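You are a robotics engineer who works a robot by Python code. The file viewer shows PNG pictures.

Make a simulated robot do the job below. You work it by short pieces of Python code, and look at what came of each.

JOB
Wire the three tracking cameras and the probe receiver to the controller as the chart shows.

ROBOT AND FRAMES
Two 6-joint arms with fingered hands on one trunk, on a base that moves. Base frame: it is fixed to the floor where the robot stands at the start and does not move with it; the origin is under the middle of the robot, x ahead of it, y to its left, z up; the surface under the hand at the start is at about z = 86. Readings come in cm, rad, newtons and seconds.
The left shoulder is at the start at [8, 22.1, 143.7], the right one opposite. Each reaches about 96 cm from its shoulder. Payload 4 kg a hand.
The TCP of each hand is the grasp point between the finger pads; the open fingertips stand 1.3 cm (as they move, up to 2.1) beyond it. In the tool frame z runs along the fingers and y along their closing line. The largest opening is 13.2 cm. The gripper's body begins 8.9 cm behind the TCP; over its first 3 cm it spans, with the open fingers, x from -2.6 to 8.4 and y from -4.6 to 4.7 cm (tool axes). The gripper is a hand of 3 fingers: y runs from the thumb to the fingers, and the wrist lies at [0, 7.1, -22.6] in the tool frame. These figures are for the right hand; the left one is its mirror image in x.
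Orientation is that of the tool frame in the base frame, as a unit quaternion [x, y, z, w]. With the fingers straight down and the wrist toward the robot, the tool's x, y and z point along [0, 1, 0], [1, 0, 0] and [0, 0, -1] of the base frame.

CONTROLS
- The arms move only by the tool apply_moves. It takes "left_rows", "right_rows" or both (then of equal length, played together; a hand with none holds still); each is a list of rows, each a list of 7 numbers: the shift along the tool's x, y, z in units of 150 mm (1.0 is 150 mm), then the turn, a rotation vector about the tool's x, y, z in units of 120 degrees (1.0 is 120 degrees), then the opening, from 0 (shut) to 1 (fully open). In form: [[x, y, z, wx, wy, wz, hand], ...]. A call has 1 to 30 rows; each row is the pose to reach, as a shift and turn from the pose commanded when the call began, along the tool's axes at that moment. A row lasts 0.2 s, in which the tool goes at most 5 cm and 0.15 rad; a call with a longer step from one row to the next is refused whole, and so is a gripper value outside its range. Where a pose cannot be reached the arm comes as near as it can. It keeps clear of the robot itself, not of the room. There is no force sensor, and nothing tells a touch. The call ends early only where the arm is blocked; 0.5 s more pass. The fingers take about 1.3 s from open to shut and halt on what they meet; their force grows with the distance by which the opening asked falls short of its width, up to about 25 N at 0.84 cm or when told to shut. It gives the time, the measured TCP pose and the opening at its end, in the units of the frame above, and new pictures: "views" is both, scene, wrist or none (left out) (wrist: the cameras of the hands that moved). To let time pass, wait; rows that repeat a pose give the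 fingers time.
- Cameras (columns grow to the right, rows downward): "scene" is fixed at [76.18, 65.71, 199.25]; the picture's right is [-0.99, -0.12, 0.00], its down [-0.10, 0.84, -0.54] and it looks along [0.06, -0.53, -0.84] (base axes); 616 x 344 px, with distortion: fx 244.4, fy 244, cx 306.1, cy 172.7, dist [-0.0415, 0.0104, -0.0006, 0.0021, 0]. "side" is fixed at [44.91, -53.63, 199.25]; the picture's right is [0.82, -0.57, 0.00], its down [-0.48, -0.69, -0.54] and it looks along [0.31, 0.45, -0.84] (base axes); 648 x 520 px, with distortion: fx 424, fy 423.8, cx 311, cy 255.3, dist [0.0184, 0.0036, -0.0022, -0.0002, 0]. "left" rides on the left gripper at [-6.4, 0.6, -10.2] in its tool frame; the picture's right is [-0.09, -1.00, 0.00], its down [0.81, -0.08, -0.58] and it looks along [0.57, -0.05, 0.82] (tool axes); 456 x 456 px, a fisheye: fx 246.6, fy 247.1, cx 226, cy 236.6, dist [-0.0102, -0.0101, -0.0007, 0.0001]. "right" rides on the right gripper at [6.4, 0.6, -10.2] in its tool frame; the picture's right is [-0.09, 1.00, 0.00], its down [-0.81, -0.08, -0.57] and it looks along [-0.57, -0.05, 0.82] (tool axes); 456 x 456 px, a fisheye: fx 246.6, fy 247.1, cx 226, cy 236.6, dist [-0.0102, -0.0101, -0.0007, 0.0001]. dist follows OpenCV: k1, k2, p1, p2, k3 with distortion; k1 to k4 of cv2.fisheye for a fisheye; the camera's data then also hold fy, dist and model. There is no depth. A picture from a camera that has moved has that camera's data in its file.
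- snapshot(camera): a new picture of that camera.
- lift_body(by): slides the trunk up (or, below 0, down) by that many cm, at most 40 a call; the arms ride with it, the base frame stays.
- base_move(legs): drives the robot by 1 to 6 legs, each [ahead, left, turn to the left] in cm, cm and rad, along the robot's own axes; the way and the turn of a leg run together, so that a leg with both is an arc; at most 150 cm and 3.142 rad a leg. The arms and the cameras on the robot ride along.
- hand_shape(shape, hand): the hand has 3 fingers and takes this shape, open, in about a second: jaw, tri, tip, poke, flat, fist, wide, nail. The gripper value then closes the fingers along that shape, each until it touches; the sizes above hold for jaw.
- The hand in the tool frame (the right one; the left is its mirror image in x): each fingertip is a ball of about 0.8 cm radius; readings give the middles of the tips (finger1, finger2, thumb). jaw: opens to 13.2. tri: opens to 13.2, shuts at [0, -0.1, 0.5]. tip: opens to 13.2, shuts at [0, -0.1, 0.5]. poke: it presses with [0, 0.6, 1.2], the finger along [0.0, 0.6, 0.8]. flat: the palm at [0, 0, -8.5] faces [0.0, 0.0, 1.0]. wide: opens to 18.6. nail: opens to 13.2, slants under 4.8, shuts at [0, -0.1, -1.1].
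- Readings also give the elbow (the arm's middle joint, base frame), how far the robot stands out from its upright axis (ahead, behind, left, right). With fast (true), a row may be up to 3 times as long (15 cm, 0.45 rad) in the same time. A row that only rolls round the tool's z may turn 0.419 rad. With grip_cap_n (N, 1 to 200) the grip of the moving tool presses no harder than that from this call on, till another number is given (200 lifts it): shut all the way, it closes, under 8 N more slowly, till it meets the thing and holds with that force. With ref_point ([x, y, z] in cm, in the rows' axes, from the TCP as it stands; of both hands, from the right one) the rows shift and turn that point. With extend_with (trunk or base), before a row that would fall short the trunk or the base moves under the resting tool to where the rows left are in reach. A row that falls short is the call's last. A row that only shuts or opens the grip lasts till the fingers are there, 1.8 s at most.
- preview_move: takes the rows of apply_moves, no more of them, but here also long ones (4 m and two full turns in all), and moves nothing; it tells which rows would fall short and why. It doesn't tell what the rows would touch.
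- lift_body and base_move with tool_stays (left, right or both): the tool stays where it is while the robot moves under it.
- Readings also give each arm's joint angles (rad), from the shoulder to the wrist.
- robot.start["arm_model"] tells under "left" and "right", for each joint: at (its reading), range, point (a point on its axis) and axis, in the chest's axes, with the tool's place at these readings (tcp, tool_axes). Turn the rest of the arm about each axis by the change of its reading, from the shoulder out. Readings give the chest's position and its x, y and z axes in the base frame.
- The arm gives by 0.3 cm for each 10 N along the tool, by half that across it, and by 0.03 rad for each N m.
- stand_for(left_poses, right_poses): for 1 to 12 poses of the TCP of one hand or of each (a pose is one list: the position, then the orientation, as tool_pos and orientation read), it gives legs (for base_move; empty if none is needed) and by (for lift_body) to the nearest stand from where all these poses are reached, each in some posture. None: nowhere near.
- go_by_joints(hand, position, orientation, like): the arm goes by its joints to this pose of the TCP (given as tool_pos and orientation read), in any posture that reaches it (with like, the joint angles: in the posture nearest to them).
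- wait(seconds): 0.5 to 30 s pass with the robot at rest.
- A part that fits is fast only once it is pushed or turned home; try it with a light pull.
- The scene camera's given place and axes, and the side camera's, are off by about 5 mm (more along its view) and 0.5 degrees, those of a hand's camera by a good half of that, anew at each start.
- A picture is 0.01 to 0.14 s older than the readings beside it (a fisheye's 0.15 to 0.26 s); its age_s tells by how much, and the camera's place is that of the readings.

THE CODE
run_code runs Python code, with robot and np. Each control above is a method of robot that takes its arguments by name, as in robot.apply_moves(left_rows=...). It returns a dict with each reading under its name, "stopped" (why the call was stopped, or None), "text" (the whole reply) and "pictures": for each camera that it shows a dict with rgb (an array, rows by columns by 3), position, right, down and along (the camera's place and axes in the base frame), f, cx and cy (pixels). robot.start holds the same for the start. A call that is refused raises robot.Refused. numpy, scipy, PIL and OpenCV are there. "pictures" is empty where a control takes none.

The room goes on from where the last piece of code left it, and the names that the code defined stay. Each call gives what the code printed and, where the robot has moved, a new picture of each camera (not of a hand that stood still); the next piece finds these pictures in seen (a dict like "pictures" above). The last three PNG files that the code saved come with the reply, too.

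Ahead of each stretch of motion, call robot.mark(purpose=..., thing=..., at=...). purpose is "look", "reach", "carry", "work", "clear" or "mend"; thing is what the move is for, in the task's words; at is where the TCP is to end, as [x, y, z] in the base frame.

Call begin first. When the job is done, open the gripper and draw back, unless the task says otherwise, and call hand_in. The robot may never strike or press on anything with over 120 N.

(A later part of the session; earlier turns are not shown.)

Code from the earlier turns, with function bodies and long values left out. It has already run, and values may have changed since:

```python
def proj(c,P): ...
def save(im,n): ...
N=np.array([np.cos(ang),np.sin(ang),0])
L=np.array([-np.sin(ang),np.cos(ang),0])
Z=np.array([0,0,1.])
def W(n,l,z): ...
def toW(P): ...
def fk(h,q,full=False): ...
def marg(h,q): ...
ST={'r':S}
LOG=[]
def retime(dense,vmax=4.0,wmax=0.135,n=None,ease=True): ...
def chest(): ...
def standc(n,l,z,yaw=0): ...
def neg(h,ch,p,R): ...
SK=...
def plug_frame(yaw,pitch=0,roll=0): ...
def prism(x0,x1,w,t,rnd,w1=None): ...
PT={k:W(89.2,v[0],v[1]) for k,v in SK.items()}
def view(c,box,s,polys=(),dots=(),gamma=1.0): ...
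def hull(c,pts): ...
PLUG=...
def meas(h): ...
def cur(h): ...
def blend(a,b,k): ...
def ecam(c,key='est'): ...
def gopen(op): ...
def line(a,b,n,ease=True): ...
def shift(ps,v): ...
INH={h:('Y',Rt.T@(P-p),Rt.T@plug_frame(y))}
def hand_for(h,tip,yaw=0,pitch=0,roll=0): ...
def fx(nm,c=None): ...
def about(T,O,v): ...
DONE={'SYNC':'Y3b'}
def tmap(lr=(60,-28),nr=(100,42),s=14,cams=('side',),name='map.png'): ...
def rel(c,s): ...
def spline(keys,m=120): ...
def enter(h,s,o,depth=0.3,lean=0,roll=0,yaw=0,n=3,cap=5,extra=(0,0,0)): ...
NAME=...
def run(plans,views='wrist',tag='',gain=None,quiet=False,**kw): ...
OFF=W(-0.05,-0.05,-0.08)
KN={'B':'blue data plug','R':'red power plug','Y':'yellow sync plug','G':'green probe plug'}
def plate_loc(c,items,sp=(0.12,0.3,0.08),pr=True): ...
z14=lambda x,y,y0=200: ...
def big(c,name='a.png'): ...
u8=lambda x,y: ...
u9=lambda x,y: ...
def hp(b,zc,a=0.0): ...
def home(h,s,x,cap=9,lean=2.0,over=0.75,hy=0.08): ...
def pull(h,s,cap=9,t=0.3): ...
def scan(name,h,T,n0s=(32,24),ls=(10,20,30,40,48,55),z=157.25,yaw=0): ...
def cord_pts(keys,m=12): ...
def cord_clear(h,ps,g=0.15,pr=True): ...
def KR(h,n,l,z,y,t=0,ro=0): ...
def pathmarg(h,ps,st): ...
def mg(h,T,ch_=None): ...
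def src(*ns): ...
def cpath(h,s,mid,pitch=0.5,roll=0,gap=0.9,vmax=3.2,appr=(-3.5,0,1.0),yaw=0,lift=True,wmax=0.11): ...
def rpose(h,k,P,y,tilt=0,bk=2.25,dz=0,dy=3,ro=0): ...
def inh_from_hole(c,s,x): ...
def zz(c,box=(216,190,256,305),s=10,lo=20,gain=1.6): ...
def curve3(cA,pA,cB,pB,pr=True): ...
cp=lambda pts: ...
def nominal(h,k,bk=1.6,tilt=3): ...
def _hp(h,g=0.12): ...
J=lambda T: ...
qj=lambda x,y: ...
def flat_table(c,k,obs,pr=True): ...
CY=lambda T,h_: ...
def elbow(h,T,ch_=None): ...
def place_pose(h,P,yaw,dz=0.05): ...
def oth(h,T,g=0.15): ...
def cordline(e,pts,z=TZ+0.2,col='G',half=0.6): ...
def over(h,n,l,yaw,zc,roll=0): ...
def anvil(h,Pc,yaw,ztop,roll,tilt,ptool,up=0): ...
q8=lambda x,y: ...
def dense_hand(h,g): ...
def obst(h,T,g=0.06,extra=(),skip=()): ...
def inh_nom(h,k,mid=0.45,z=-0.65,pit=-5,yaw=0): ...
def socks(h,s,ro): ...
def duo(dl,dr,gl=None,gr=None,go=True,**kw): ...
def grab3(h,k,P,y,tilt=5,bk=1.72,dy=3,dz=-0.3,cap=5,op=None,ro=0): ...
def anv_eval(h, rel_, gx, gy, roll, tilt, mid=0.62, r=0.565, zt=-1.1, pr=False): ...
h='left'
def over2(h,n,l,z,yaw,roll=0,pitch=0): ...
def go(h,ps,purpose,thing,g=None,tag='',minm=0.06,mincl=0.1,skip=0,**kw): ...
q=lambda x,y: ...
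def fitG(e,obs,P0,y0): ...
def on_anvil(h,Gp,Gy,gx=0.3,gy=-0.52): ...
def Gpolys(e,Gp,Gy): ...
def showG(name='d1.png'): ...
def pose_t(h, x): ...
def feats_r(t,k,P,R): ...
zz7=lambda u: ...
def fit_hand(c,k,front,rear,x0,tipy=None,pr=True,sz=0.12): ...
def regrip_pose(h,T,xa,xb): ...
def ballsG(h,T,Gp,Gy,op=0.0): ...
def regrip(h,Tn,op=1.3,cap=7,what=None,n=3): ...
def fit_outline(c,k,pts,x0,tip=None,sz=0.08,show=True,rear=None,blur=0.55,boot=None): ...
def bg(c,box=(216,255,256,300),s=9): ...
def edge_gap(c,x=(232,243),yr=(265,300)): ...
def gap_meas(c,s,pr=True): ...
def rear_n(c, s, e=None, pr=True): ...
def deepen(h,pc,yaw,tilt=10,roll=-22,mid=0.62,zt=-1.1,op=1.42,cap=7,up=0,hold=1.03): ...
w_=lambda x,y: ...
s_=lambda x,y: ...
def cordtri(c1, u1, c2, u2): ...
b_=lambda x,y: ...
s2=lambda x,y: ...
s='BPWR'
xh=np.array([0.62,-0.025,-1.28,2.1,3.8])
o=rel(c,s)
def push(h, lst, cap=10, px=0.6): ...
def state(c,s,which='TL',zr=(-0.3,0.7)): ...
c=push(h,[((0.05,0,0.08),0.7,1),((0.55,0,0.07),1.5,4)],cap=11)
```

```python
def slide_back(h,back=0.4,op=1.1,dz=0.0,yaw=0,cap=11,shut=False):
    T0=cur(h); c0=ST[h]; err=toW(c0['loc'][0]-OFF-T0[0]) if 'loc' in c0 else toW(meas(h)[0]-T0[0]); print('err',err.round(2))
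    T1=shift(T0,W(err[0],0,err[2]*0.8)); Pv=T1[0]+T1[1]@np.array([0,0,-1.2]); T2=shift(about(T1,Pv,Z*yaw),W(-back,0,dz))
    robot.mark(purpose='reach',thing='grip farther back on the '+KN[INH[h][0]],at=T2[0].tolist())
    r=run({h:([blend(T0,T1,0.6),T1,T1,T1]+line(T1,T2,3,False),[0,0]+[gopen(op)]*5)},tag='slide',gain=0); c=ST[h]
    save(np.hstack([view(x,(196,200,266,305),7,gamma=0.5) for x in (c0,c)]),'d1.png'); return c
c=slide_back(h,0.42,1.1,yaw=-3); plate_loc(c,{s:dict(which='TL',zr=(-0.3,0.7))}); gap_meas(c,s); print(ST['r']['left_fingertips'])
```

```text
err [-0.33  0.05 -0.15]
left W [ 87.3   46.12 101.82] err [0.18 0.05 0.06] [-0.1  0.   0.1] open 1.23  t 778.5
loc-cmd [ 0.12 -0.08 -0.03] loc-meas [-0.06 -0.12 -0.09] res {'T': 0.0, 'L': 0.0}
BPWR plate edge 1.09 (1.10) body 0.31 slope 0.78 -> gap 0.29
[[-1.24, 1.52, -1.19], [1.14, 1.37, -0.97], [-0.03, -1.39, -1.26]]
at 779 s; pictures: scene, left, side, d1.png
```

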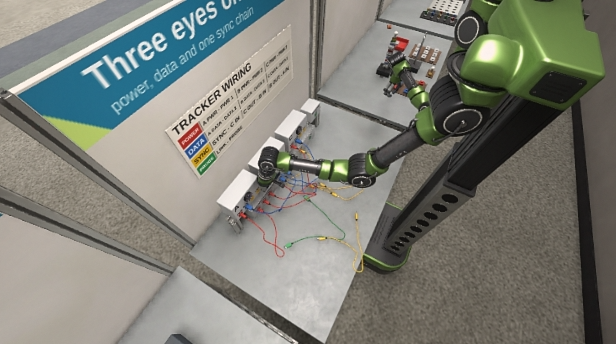

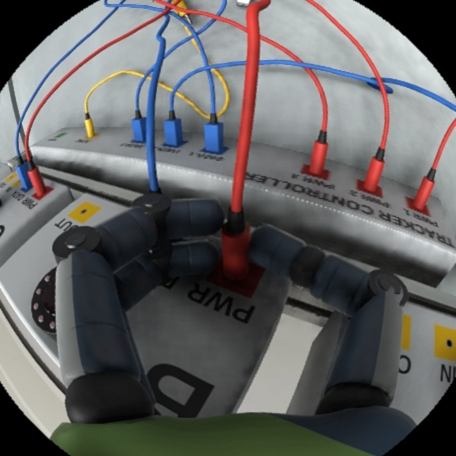

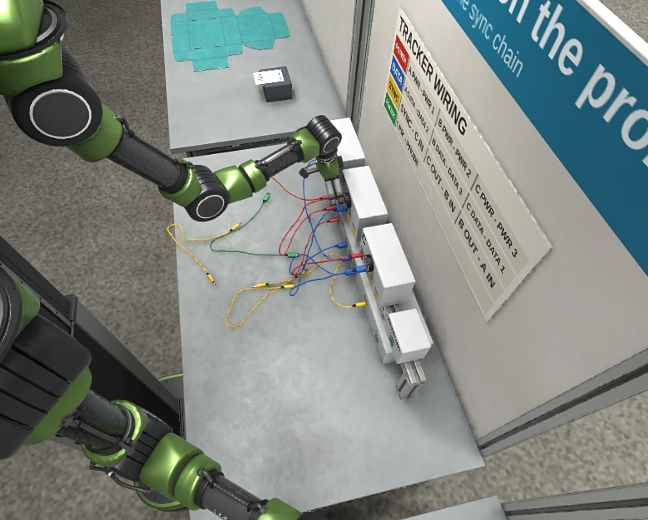

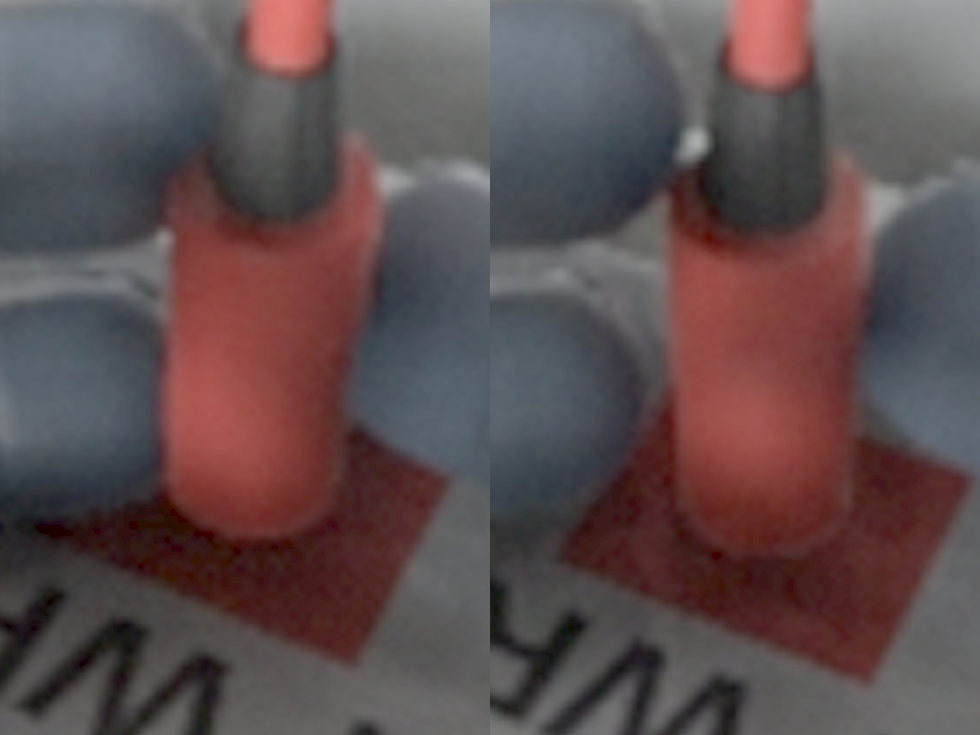

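```python
print(obst(h,c['loc']))
T0=cur(h); T1=shift(T0,W(-0.22,0.05,-0.1))
robot.mark(purpose='reach',thing='grip farther back on the red power plug',at=T1[0].tolist())
r=run({h:(line(T0,T1,2,False)+[T1],[gopen(1.1)]*2+[0])},tag='shut',gain=0,grip_cap_n=12); c0=c; c=ST[h]
plate_loc(c,{s:dict(which='TL',zr=(-0.3,0.7))}); gap_meas(c,s); print(obst(h,c['loc']))
save(np.hstack([view(x,(196,200,266,305),7,gamma=0.5) for x in (c0,c)]),'d1.png')
```

```text
{'tip': 0.3, 'face': 0.45, 'lens': 0.52, 'BDATA': 0.72}
left W [ 86.85  46.22 101.58] err [-0.05  0.1  -0.08] [-0.1  0.1  0.1] open 0.65 [[-1.13, 1.01, -1.22], [1.14, 1.13, -1.0], [0.03, -1.1, -1.3]] t 780.4
loc-cmd [-0.02 -0.04 -0.1 ] loc-meas [ 0.03 -0.15 -0.02] res {'T': -0.01, 'L': 0.0}
BPWR plate edge 1.10 (1.10) body 0.35 slope 0.74 -> gap 0.25
{'tip': 0.66, 'face': 0.54, 'lens': 0.81, 'BDATA': 0.67}
at 780 s; pictures: scene, left, side, d1.png
```

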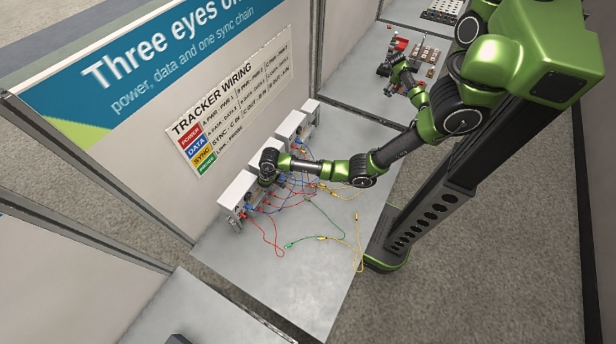

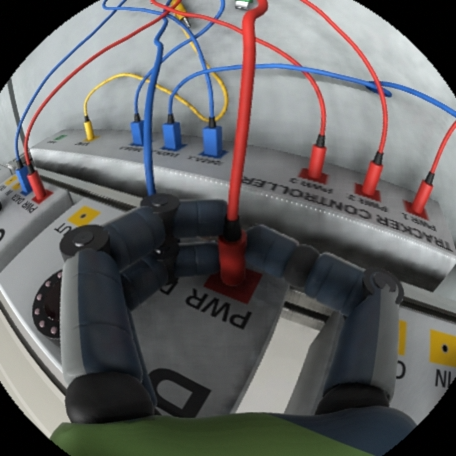

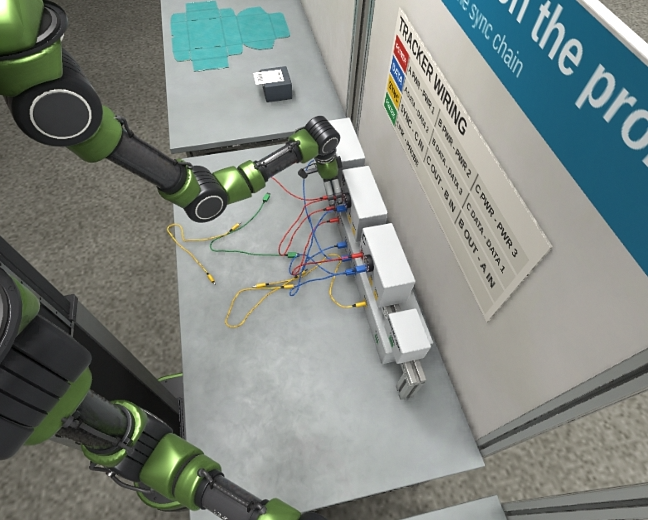

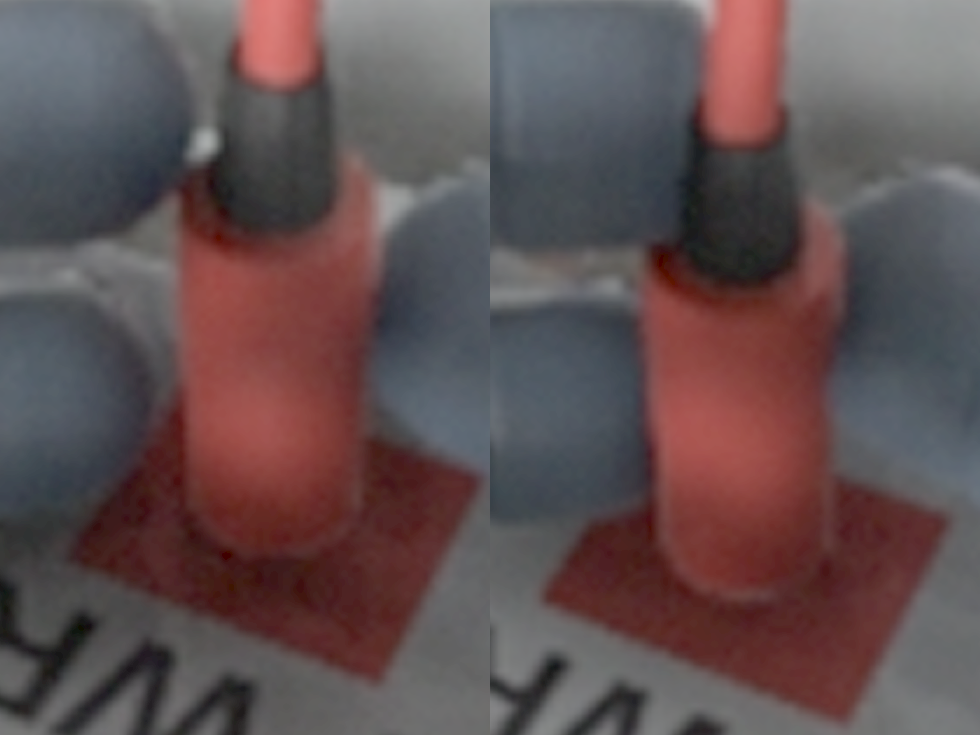

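```python
robot.mark(purpose='work',thing='press red power plug home in B PWR',at=(cur(h)[0]+W(0.8,0,0.25)).tolist())
c=push(h,[((0.1,0,0.08),0.5,1),((0.72,-0.03,0.17),1.0,4)],cap=12)
plate_loc(c,{s:dict(which='TL',zr=(-0.3,0.7))}); gap_meas(c,s); print(obst(h,c['loc']))
```

```text
left W [ 87.06  46.16 101.81] err [-0.69  0.08 -0.09] [-0.   0.1 -0.2] open 0.62 [[-1.2, 1.11, -1.22], [1.14, 1.13, -1.0], [-0.03, -0.99, -1.25]] t 781.7
loc-cmd [-0.76 -0.   -0.19] loc-meas [-0.07 -0.08 -0.09] res {'T': 0.0, 'L': 0.0}
BPWR plate edge 1.10 (1.10) body 0.39 slope 0.73 -> gap 0.20
{'tip': 0.57, 'face': 0.72, 'lens': 0.82, 'BDATA': 0.79}
at 782 s; pictures: scene, side, d1.png
```

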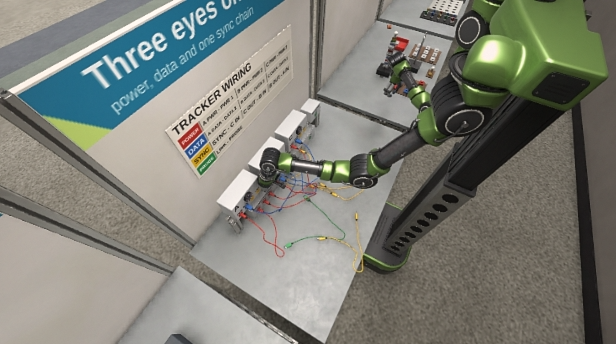

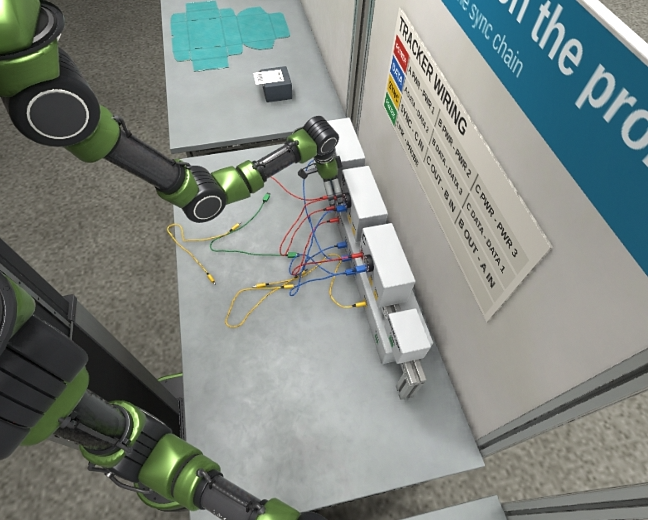

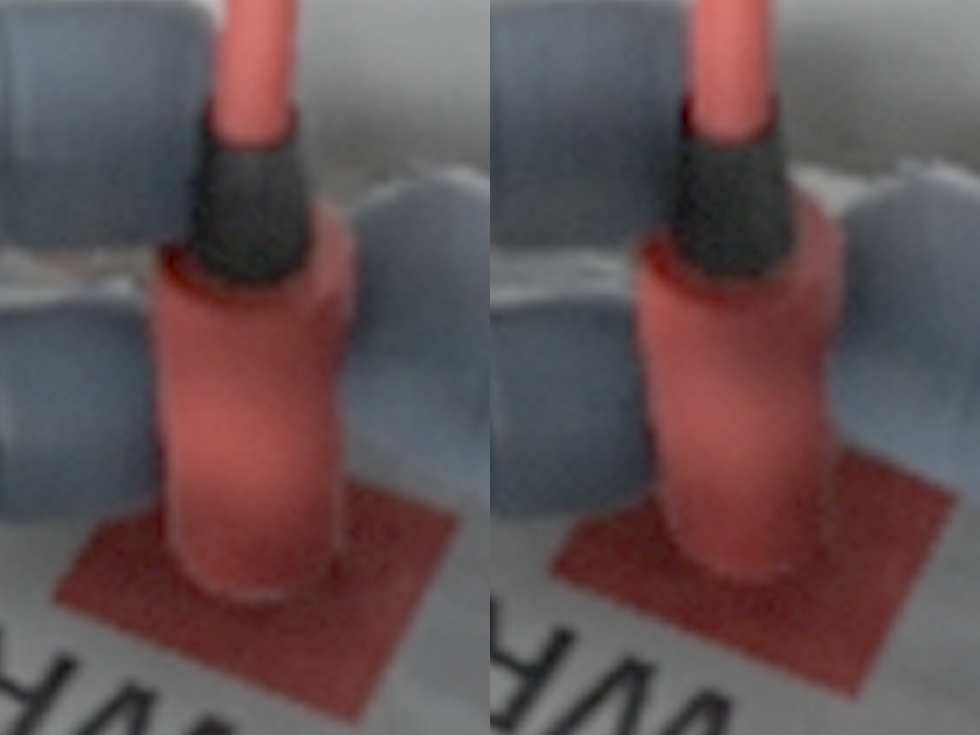

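```python
def ideal(c,s,gap,box=(196,200,266,305),sc=7):
    e=ecam(c,'loc'); k=SK[s][2]; d=PLUG[k]; a=d['Lb']/2; R=plug_frame(0); P=PT[s]-N*(gap+a); th=np.linspace(0,2*np.pi,60)
    ring=lambda x,r:proj(e,P+np.outer(x+0*th,N)+r*(np.outer(np.cos(th),L)+np.outer(np.sin(th),Z)))
    pl=[(hull(e,prism(-a,a,d['w'],d['t'],d['round'])@R.T+P),(255,0,255))]+([(ring(-a,d['t']/2-0.02),(255,255,0)),(ring(-a,0.39),(0,255,255)),(ring(-a-1.1,0.29),(0,255,255))] if d['round'] else [])
    im=view(c,box,sc,gamma=0.5); im2=view(c,box,sc,gamma=0.5,polys=pl); return im2
plate_loc(LOG[419],{'APWR':dict(which='TL',zr=(-0.3,0.7))}); plate_loc(LOG[468],{'P2':dict(which='TLR',zr=(0.4,0.8))})
save(np.hstack([ideal(c,s,0.26),ideal(LOG[468],'P2',0),ideal(LOG[419],'APWR',0)]),'a.png')
```

```text
loc-cmd [-0.58 -0.16 -0.24] loc-meas [-0.08 -0.1  -0.1 ] res {'T': 0.0, 'L': 0.0}
loc-cmd [ 0.28 -0.04  0.01] loc-meas [ 0.02 -0.06 -0.1 ] res {'T': 0.0, 'L': 0.02, 'R': 0.02}
at 782 s; pictures: a.png
```

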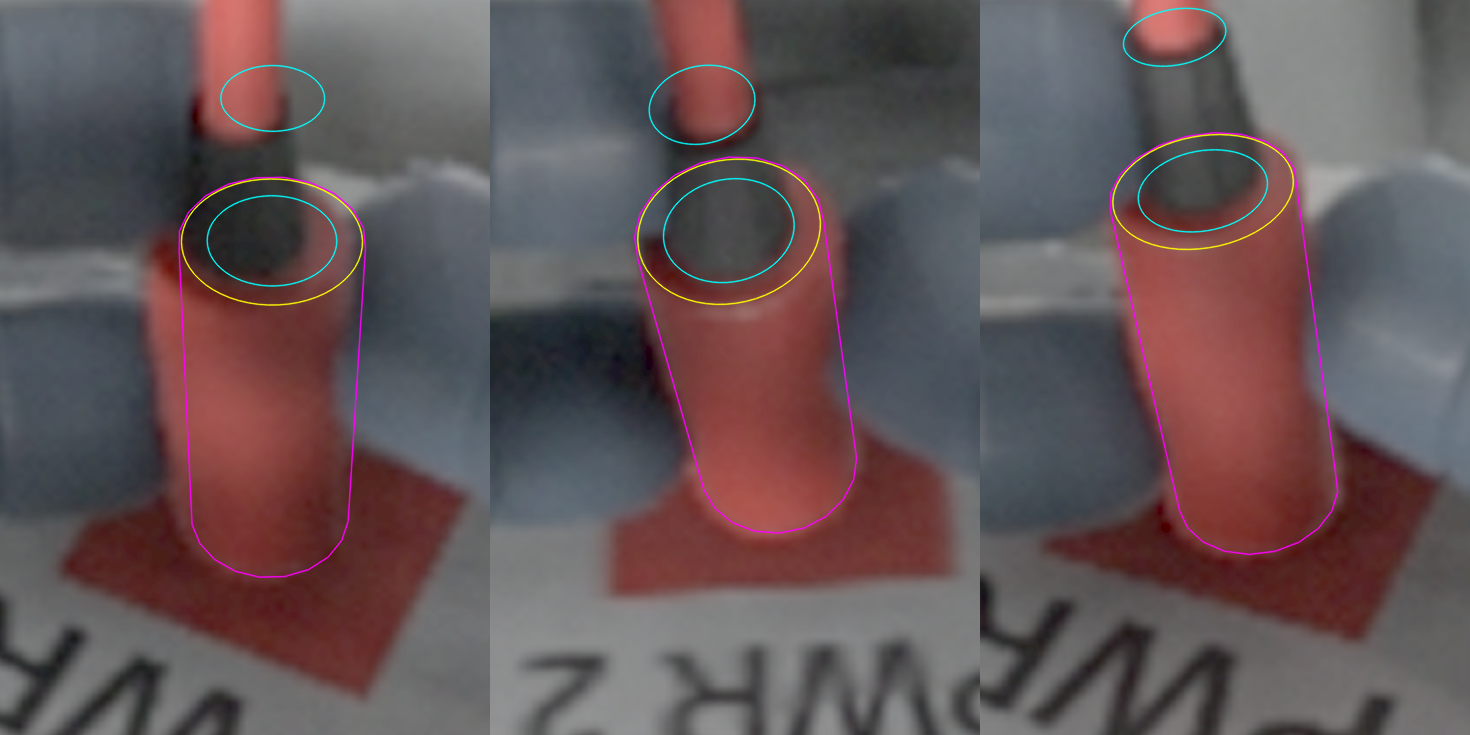

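```python
T0=cur(h); v=toW(-T0[1][:,1]*0.2); print(v.round(2))
robot.mark(purpose='work',thing='press red power plug home in B PWR',at=(cur(h)[0]+W(0,0.18,-0.08)).tolist())
c=push(h,[((-0.3,v[1],v[2]-0.03),0,2),((0.32,0,0.05),0,2)],cap=12)
plate_loc(c,{s:dict(which='TL',zr=(-0.3,0.7))}); g_=gap_meas(c,s); print(obst(h,c['loc'])); save(ideal(c,s,max(g_+0.06,0)),'d2.png')
```

```text
[ 0.02  0.18 -0.09]
left W [ 87.35  46.22 101.66] err [-0.42 -0.04 -0.17] [-0.1  0.  -0.3] open 0.59 [[-1.2, 1.11, -1.22], [1.14, 1.13, -1.0], [-0.03, -0.99, -1.25]] t 783.3
loc-cmd [-0.47 -0.13 -0.25] loc-meas [-0.05 -0.09 -0.08] res {'T': -0.0, 'L': 0.0}
BPWR plate edge 1.10 (1.11) body 0.53 slope 0.75 -> gap -0.01
{'tip': 0.27, 'face': 0.47, 'lens': 0.71, 'BDATA': 0.75}
at 783 s; pictures: scene, side, d1.png, d2.png
```

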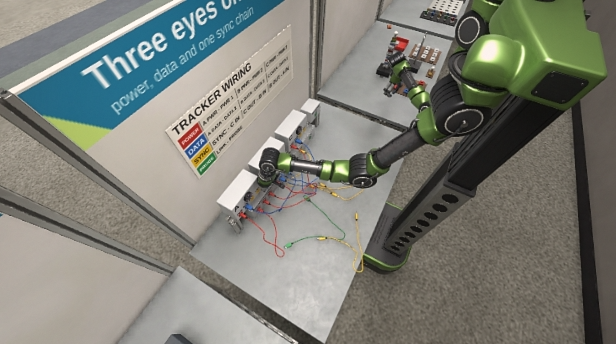

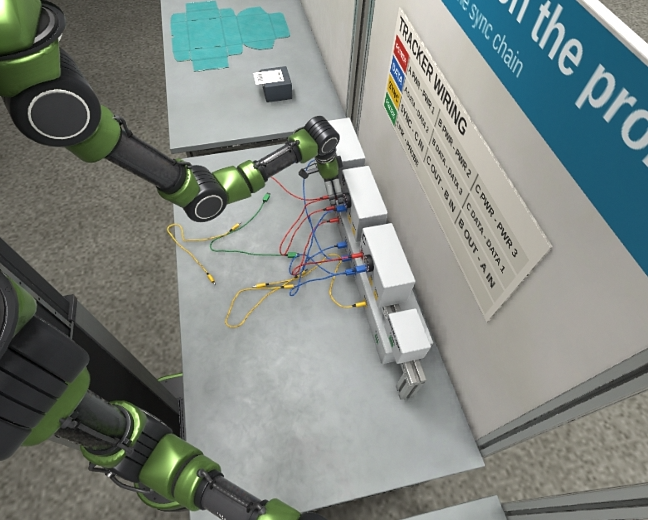

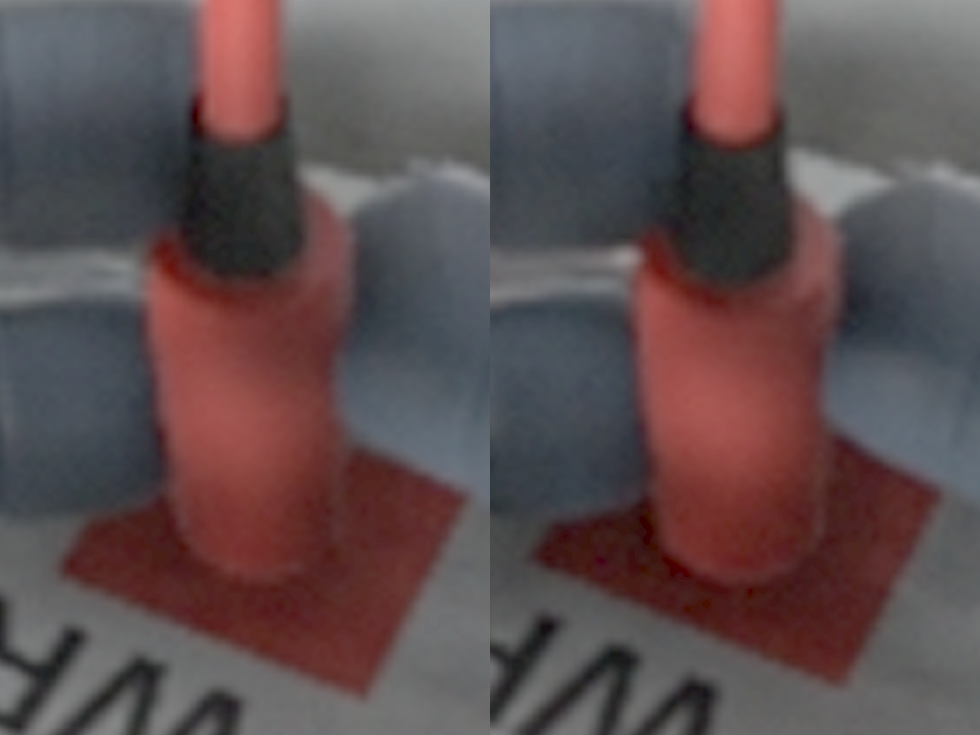

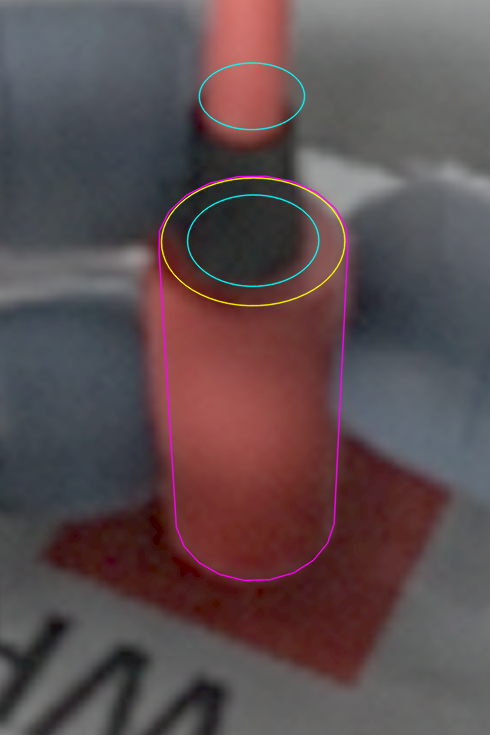

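```python
robot.mark(purpose='work',thing='press red power plug home in B PWR',at=(cur(h)[0]+W(0.2,0,0)).tolist())
c=push(h,[((0.2,0.03,0.03),0,2)],cap=12); plate_loc(c,{s:dict(which='TL',zr=(-0.3,0.7))}); g_=gap_meas(c,s); c1=c
def pull2(h,s,t=0.3,cap=10,which='TL',zr=(-0.3,0.7)):
    c0=ST[h]; err=toW(c0['loc'][0]-OFF-cur(h)[0]); dv=(err[0]-t,err[1]*0.8,err[2]-0.05)
    robot.mark(purpose='work',thing='check '+KN[INH[h][0]]+' in '+NAME[s]+' with a light pull',at=(cur(h)[0]+W(*dv)).tolist())
    c=push(h,[(dv,0,4)],cap=cap); plate_loc(c,{s:dict(which=which,zr=zr)}); g=gap_meas(c,s); return c
if g_<0.03: c=pull2(h,s,0.33)
```

```text
left W [ 87.42  46.25 101.76] err [-0.55 -0.04 -0.11] [-0.1 -0.  -0.3] open 0.53 [[-1.2, 1.11, -1.22], [1.14, 1.13, -1.0], [0.02, -1.1, -1.31]] t 783.9
loc-cmd [-0.64 -0.15 -0.22] loc-meas [-0.09 -0.11 -0.11] res {'T': 0.0, 'L': 0.0}
BPWR plate edge 1.11 (1.11) body 0.62 slope 0.75 -> gap -0.10
left W [ 87.36  46.26 101.73] err [0.31 0.05 0.06] [-0.1 -0.2 -0.2] open 0.54 [[-1.17, 1.03, -1.2], [1.14, 1.13, -1.0], [0.02, -1.1, -1.31]] t 785.1
loc-cmd [ 0.25 -0.06 -0.03] loc-meas [-0.06 -0.11 -0.09] res {'T': 0.0, 'L': 0.0}
BPWR plate edge 1.10 (1.11) body 0.60 slope 0.75 -> gap -0.10
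at 785 s; pictures: scene, side, d1.png
```

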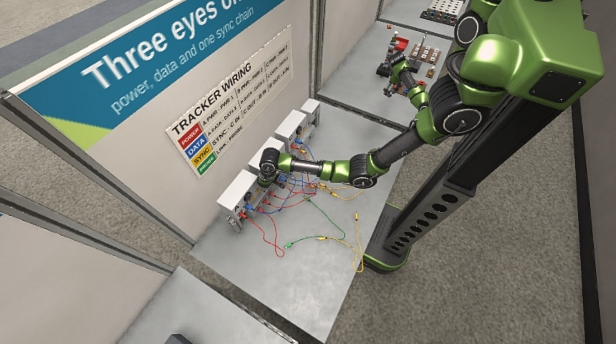

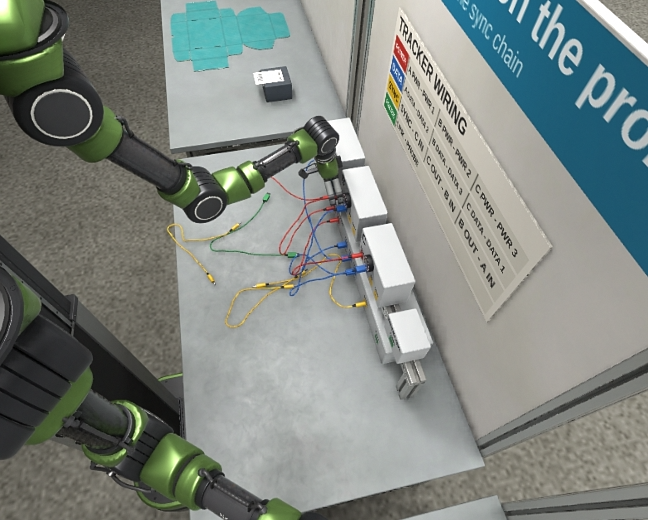

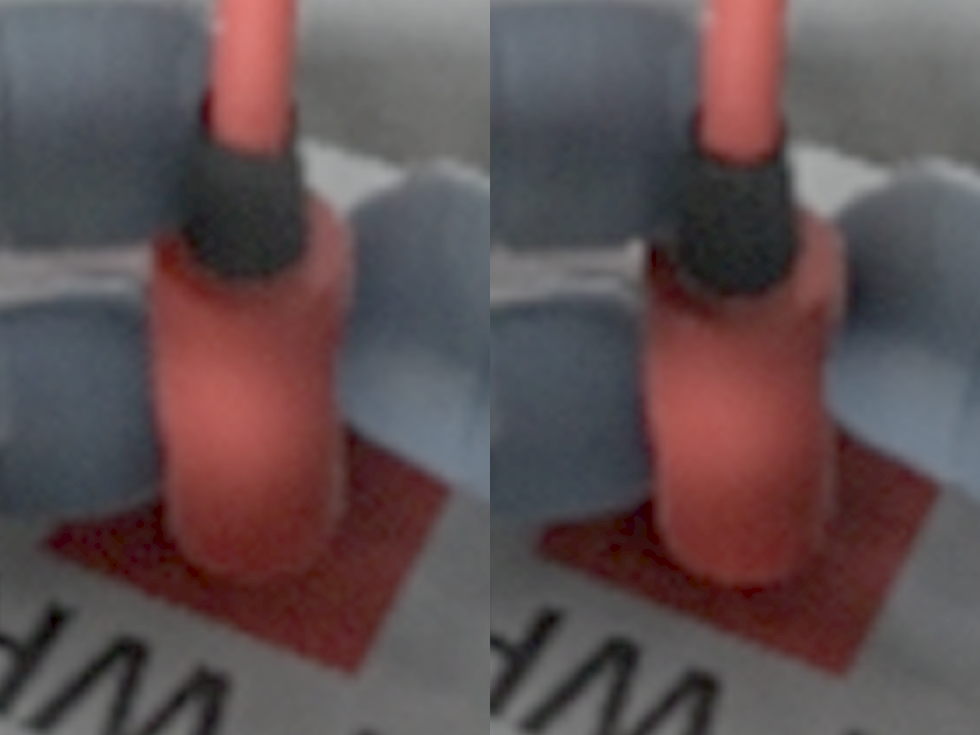

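```python
DONE['BPWR']='R3b'
tmap(lr=(72,8),nr=(90,32),s=20,cams=('side',),name='map.png')
sd=fx('side',ST['side']); save(view(sd,(220,235,345,335),10,gamma=0.8),'b.png')
for i in range(len(LOG)-1,0,-1):
    if LOG[i]['name']=='left' and LOG[i]['tag']=='hold' and toW(LOG[i]['tool'][0])[1]<50: break
save(view(LOG[i],(0,0,150,300),4,gamma=0.7),'a.png')
```

```text
at 785 s; pictures: map.png, b.png, a.png
```

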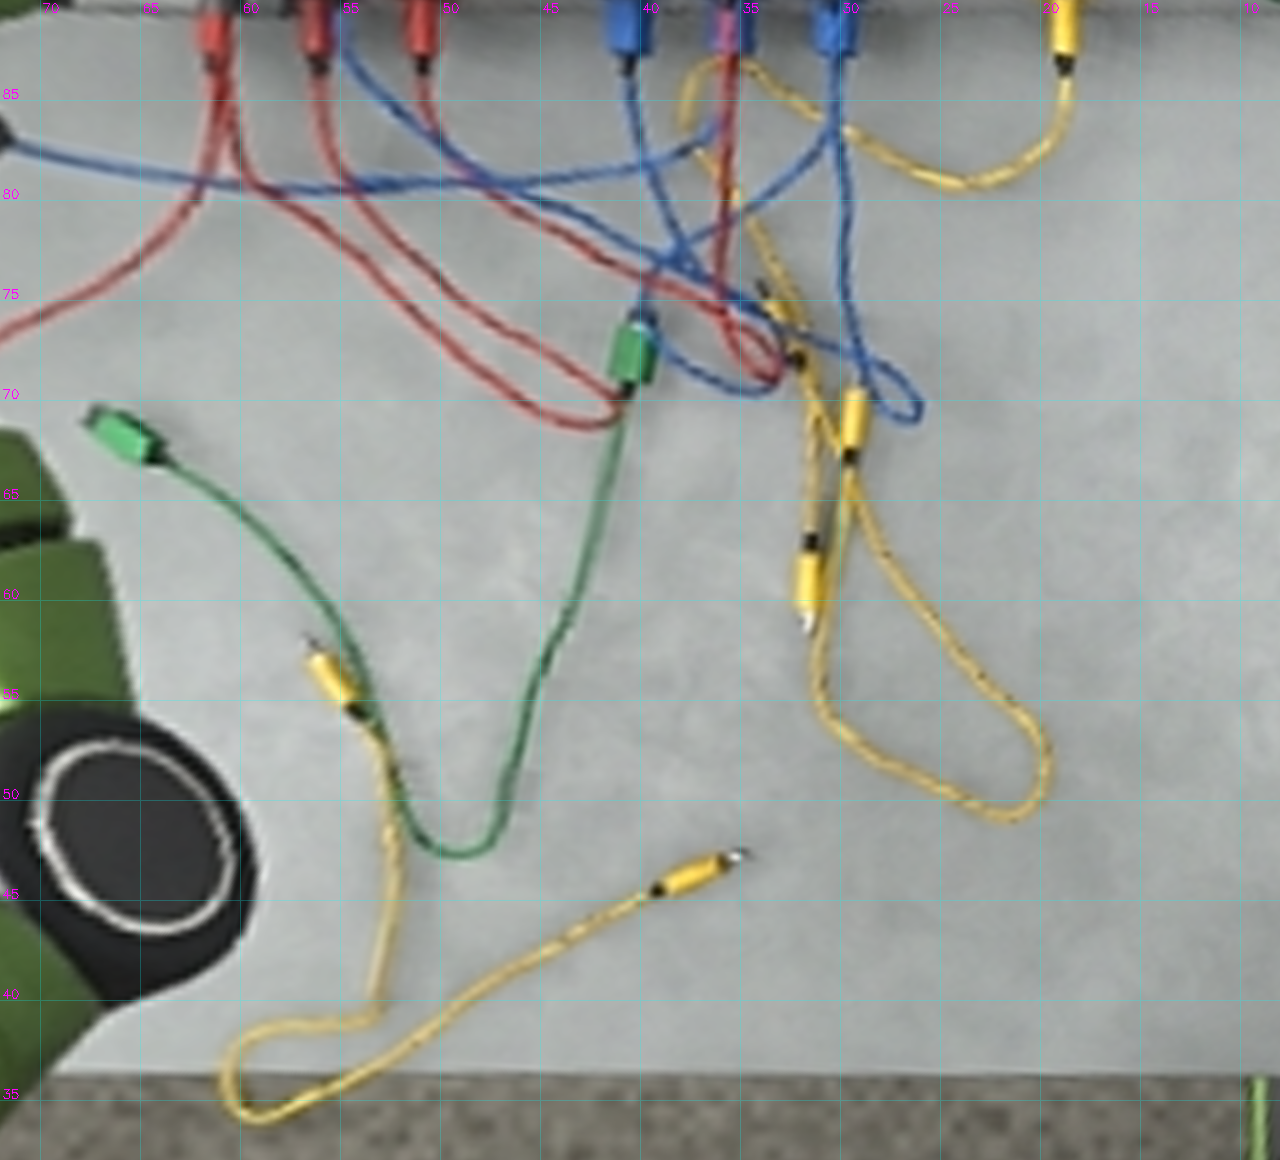

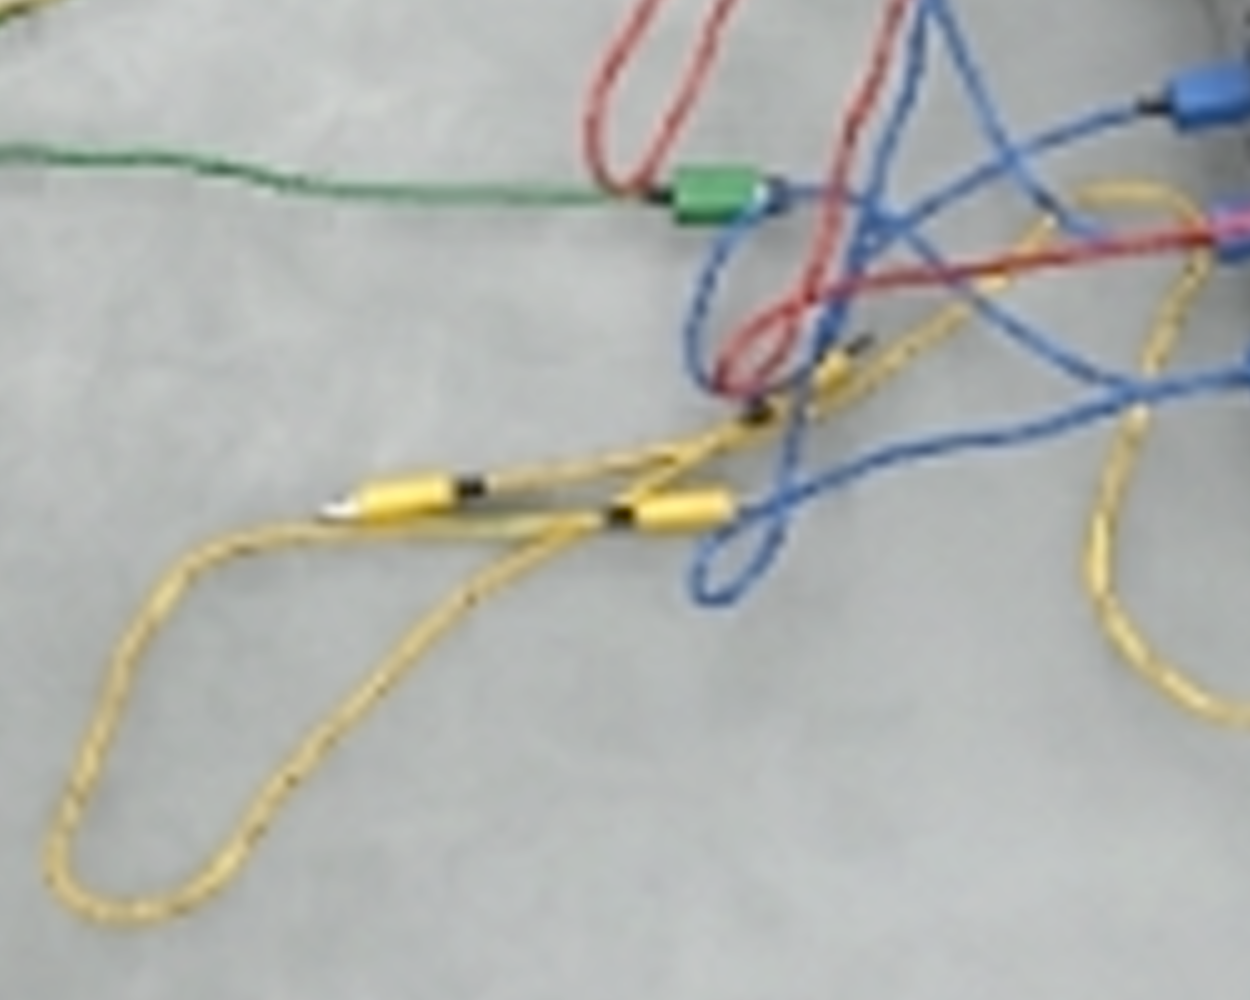

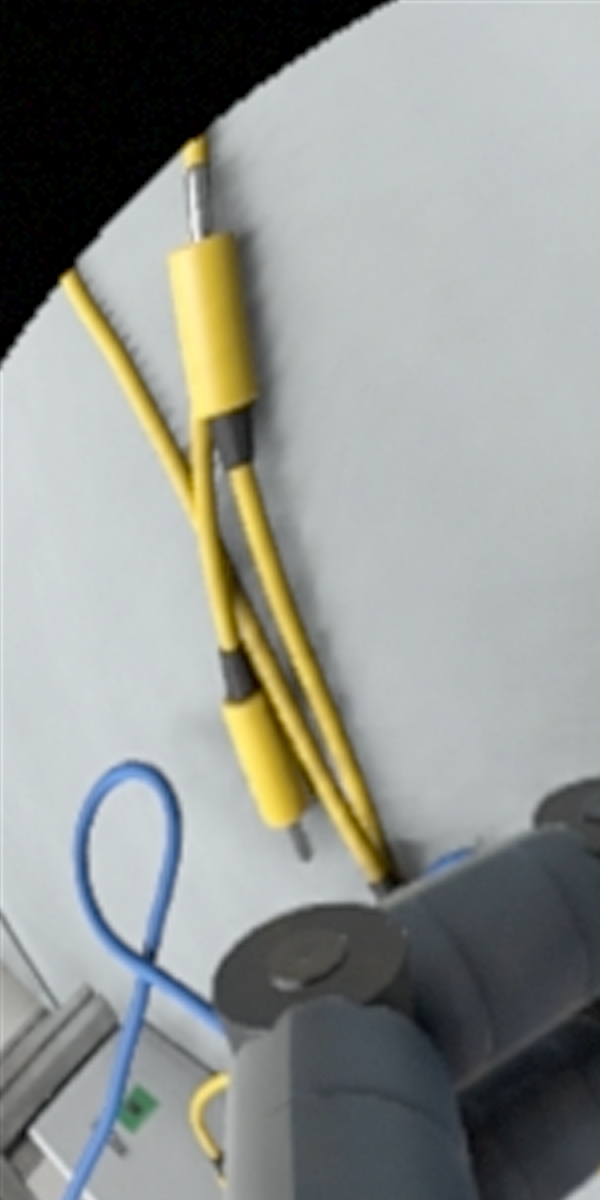

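```python
def sockpose(h,s,x,dep,roll,lean_extra=0,k='Y'):
    I=INH.get(h); INH[h]=(k,*pose_t(h,x)); T=hand_for(h,PT[s]+dep*N,0,0,roll); INH[h]=I; sg=1 if h=='left' else -1
    return about(T,T[0]+T[1]@np.array([0.6*sg,0,-1.2]),T[1][:,1]*lean_extra*sg)
fm=lambda o:' '.join('%s %.2f'%(k,v) for k,v in o.items())
for hh,s_,extra,rolls in(('left','AIN',(),(-6,0,6,12)),('right','CIN',(),(15,25,35,45)),('left','BOUT',('BIN',),(-5,0,6,12)),('right','BOUT',('BIN',),(12,20,28))):
    print('==',hh,s_)
    for ro in rolls:
        for dep,x in((0.1,(0.7,-0.05,-1.2,6,5)),(1.2,(0.7,-0.05,-1.2,6,12)),(1.2,(0.7,-0.05,-1.2,6,18))):
            T=sockpose(hh,s_,x,dep,ro); print(ro,dep,x[4],fm(obst(hh,T,extra=extra)),'| m %.2f'%mg(hh,T))
```

```text
== left AIN
-6 0.1 5 tip 1.30 face 1.08 lens 0.36 ADATA -0.24 | m 0.72
-6 1.2 12 tip 0.19 face 0.49 lens 0.31 ADATA -0.35 | m 0.81
-6 1.2 18 tip 0.18 face 0.55 lens 1.09 ADATA -0.43 | m 0.89
0 0.1 5 tip 1.30 face 1.16 lens 0.42 ADATA 0.07 | m 0.74
0 1.2 12 tip 0.19 face 0.49 lens 0.36 ADATA -0.02 | m 0.84
0 1.2 18 tip 0.18 face 0.55 lens 1.05 ADATA -0.08 | m 0.92
6 0.1 5 tip 1.30 face 1.23 lens 0.58 ADATA 0.39 | m 0.77
6 1.2 12 tip 0.19 face 0.49 lens 0.36 ADATA 0.30 | m 0.87
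6 1.2 18 tip 0.18 face 0.55 lens 0.83 ADATA 0.24 | m 0.93
12 0.1 5 tip 1.30 face 1.08 lens 0.78 ADATA 0.66 | m 0.79
12 1.2 12 tip 0.19 face 0.49 lens 0.20 ADATA 0.58 | m 0.87
12 1.2 18 tip 0.18 face 0.55 lens 0.61 ADATA 0.53 | m 0.93
== right CIN
15 0.1 5 tip 1.34 face 1.03 lens 0.42 CDATA 0.17 | m 0.29
15 1.2 12 tip 0.23 face 0.53 lens -0.10 CDATA 0.18 | m 0.34
15 1.2 18 tip 0.23 face 0.60 lens 0.20 CDATA 0.18 | m 0.38
25 0.1 5 tip 1.34 face 0.59 lens 0.55 CDATA 0.69 | m 0.35
25 1.2 12 tip 0.23 face 0.53 lens -0.28 CDATA 0.67 | m 0.41
25 1.2 18 tip 0.23 face 0.60 lens -0.06 CDATA 0.51 | m 0.45
35 0.1 5 tip 1.34 face -0.15 lens 0.51 CDATA 1.17 | m 0.43
35 1.2 12 tip 0.23 face 0.13 lens -0.38 CDATA 1.02 | m 0.50
35 1.2 18 tip 0.23 face 0.60 lens -0.20 CDATA 0.83 | m 0.54
45 0.1 5 tip 1.34 face 0.28 lens 0.49 CDATA 1.55 | m 0.52
45 1.2 12 tip 0.23 face 0.53 lens -0.42 CDATA 1.34 | m 0.59
45 1.2 18 tip 0.23 face 0.60 lens -0.28 CDATA 1.14 | m 0.65
== left BOUT
-5 0.1 5 tip 1.33 face 1.12 lens 0.77 BIN -0.01 | m 0.40
-5 1.2 12 tip 0.21 face 0.68 lens 0.18 BIN -0.09 | m 0.49
-5 1.2 18 tip 0.21 face 0.74 lens 0.58 BIN -0.16 | m 0.57
0 0.1 5 tip 1.33 face 1.19 lens 0.66 BIN 0.30 | m 0.40
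0 1.2 12 tip 0.21 face 0.72 lens 0.02 BIN 0.23 | m 0.49
0 1.2 18 tip 0.21 face 0.77 lens 0.36 BIN 0.16 | m 0.57
6 0.1 5 tip 1.33 face 1.25 lens 0.62 BIN 0.68 | m 0.39
6 1.2 12 tip 0.21 face 0.74 lens -0.09 BIN 0.61 | m 0.48
6 1.2 18 tip 0.21 face 0.80 lens 0.25 BIN 0.54 | m 0.56
12 0.1 5 tip 1.33 face 1.28 lens 0.62 BIN 0.99 | m 0.38
12 1.2 12 tip 0.21 face 0.74 lens -0.09 BIN 0.93 | m 0.47
12 1.2 18 tip 0.21 face 0.80 lens 0.24 BIN 0.87 | m 0.54
== right BOUT
12 0.1 5 tip 1.33 face 1.31 lens 0.71 BIN 0.31 | m -9.00
12 1.2 12 tip 0.21 face 0.51 lens 0.10 BIN 0.32 | m -9.00
12 1.2 18 tip 0.21 face 0.58 lens 0.46 BIN 0.32 | m -9.00
20 0.1 5 tip 1.33 face 1.01 lens 0.89 CPWR 0.22 | m -9.00
20 1.2 12 tip 0.21 face 0.51 lens 0.35 CPWR 0.21 | m -9.00
20 1.2 18 tip 0.21 face 0.58 lens 0.64 CPWR 0.19 | m -9.00
28 0.1 5 tip 1.33 face 0.43 lens 1.30 CPWR -0.15 | m -9.00
28 1.2 12 tip 0.21 face 0.51 lens 0.86 CPWR -0.12 | m -9.00
28 1.2 18 tip 0.21 face 0.58 lens 1.05 CPWR -0.07 | m 0.06
at 785 s; pictures: none, as the robot has not moved
```

```python
def ecl(T,st=None,h='left'):
    c_=st or chest(); q=neg(h,c_,*T)
    if q is None: return None
    E=fk(h,q,True)[3][2]; return round(float(min(marg(h,q),q[2]-0.45)),2),np.round(E[:2]*(1 if h=='left' else [1,-1]),0).tolist()
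print('ok elbow',ecl(over2(h,57,37,94,-42,-22,-4)),'bad',ecl(over2(h,54,37,95,-42,-8)),ecl(over2(h,58,43.5,92.5,-14,-17)))
zc=157.55
for st in((27.2,8.8),(23,10),(22,16),(20,8),(24,22)):
    S_=standc(*st,zc); print('==',st)
    print('pinch',[ecl(KR(h,55.3,31,86.9,y,3,0),S_) for y in(0,20)],'rev',ecl(KR(h,55.3,31,86.9,185,3,0),S_),'high',ecl(KR(h,60,34,103,5,15,-10),S_))
    print('Y1b',ecl(KR(h,46.3,37.6,86.9,-70,5,0),S_),'Y1a',ecl(KR(h,56,55.3,86.9,33,5,0),S_),'Y3a',ecl(KR(h,61,33,86.9,180,5,0),S_),'Ga',ecl(KR(h,68,65,87.3,58,20,-22),S_))
    print([(s_,ecl(sockpose(h,s_,(0.7,0,-1.2,6,13),1.2,4),S_)) for s_ in('AIN','BIN','BOUT','CIN','COUT')])
```

```text
ok elbow (0.38, [-3.0, 18.0]) bad (0.46, [-10.0, 16.0]) (0.68, [-1.0, 17.0])
== (27.2, 8.8)
pinch [(0.47, [-4.0, 26.0]), (0.28, [-2.0, 25.0])] rev (0.44, [-2.0, 18.0]) high (0.31, [-8.0, 22.0])
Y1b (0.42, [-3.0, 2.0]) Y1a (0.73, [5.0, 20.0]) Y3a (0.34, [4.0, 21.0]) Ga (0.79, [13.0, 27.0])
[('AIN', (0.87, [22.0, 28.0])), ('BIN', (0.55, [19.0, 22.0])), ('BOUT', (0.49, [19.0, 21.0])), ('CIN', (0.29, [22.0, 15.0])), ('COUT', (0.26, [24.0, 13.0]))]
== (23, 10)
pinch [(0.45, [-0.0, 25.0]), (0.26, [2.0, 24.0])] rev (0.48, [1.0, 20.0]) high (0.37, [-3.0, 23.0])
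Y1b (0.38, [-10.0, 11.0]) Y1a (0.65, [7.0, 21.0]) Y3a (0.38, [7.0, 22.0]) Ga (0.71, [15.0, 28.0])
[('AIN', (0.73, [26.0, 29.0])), ('BIN', (0.57, [23.0, 21.0])), ('BOUT', (0.52, [24.0, 20.0])), ('CIN', (0.35, [27.0, 13.0])), ('COUT', (0.33, [28.0, 11.0]))]
== (22, 16)
pinch [(0.32, [3.0, 24.0]), (0.16, [5.0, 23.0])] rev (0.63, [1.0, 22.0]) high (0.23, [-1.0, 25.0])
Y1b (0.46, [-13.0, 25.0]) Y1a (0.53, [5.0, 21.0]) Y3a (0.5, [7.0, 22.0]) Ga (0.75, [13.0, 26.0])
[('AIN', (0.77, [25.0, 26.0])), ('BIN', (0.51, [25.0, 19.0])), ('BOUT', (0.46, [25.0, 18.0])), ('CIN', (0.35, [29.0, 10.0])), ('COUT', (0.23, [31.0, 7.0]))]
== (20, 8)
pinch [(0.51, [2.0, 23.0]), (0.31, [4.0, 23.0])] rev (0.44, [4.0, 21.0]) high (0.39, [-0.0, 22.0])
Y1b (0.34, [-7.0, 12.0]) Y1a (0.66, [10.0, 23.0]) Y3a (0.37, [11.0, 23.0]) Ga (0.55, [18.0, 31.0])
[('AIN', (0.53, [29.0, 30.0])), ('BIN', (0.63, [26.0, 22.0])), ('BOUT', (0.58, [26.0, 20.0])), ('CIN', (0.42, [29.0, 13.0])), ('COUT', (0.41, [30.0, 11.0]))]
== (24, 22)
pinch [(0.21, [5.0, 24.0]), (0.08, [7.0, 23.0])] rev (0.8, [-0.0, 24.0]) high (0.09, [1.0, 26.0])
Y1b (0.48, [-6.0, 37.0]) Y1a (0.43, [1.0, 21.0]) Y3a (0.62, [6.0, 22.0]) Ga (0.68, [9.0, 23.0])
[('AIN', (0.69, [23.0, 24.0])), ('BIN', (0.41, [24.0, 17.0])), ('BOUT', (0.37, [24.0, 16.0])), ('CIN', (0.29, [29.0, 6.0])), ('COUT', (-0.04, [32.0, 2.0]))]
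at 785 s; pictures: none, as the robot has not moved
```

```python
def let_go(h,op=1.6,up=3.0,back=1.2):
    T0=cur(h); c0=ST[h]; err=toW(c0['loc'][0]-OFF-T0[0]); T1=shift(T0,W(err[0]*0.8,0,0)); zt=-T1[1][:,2]
    robot.mark(purpose='clear',thing='seated plug',at=(T1[0]+zt*up-N*back).tolist())
    run({h:([T1],gopen(op))},views='none',gain=0)
    return [shift(T1,zt*0.5-N*0.15),shift(T1,zt*1.6-N*0.55),shift(T1,zt*up-N*back)]
pre=let_go(h); print([obst(h,p,g=gopen(1.6),skip=('BPWR',)) for p in pre])
Tq=KR(h,55.6,31.0,89.2,3,4,0)
keys=[pre[-1],KR(h,79,47,106,0,18,-18),KR(h,68,41,102,0,14,-12),KR(h,59,34,95,2,7,-4),Tq]
ps=pre+retime(spline(keys),4.0); cord_clear(h,ps,g=0.12)
r=go(h,ps,'reach','yellow sync lead, by its cord',g=gopen(1.3),tag='overcord',skip=2)
```

```text
left W [ 87.39  46.27 101.69] err [0.11 0.06 0.01] [-0.  -0.2 -0.1] open 1.67  t 786.5
[{'tip': 0.56, 'face': 0.83, 'lens': 0.88, 'BDATA': 1.19}, {'tip': 1.14, 'face': 1.4, 'lens': 1.55, 'BDATA': 2.21}, {'tip': 2.01, 'face': 2.28, 'lens': 2.52, 'BDATA': 3.51}]
{'B1': (1.6, 0, 7), 'B2': (5.5, 11, 1), 'B3': (7.4, 2, 15), 'R2': (11.6, 10, 0)} of 16
left {'n': 14, 'marg': np.float64(0.4), 'at': 13, 'jstep': np.float64(0.17), 'clear': (2.0, 1, 0), 'cat': 0, 'other': np.float64(29.0), 'qend': [-0.35, -0.43, 1.78, -0.66, -1.61, -1.08]}
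preview: every row is in reach
left W [55.54 31.17 88.05] err [-0.13  0.16 -0.05] [ 0.2 -0.1  0. ] open 1.37  t 790.2
at 790 s; pictures: scene, left, side
```

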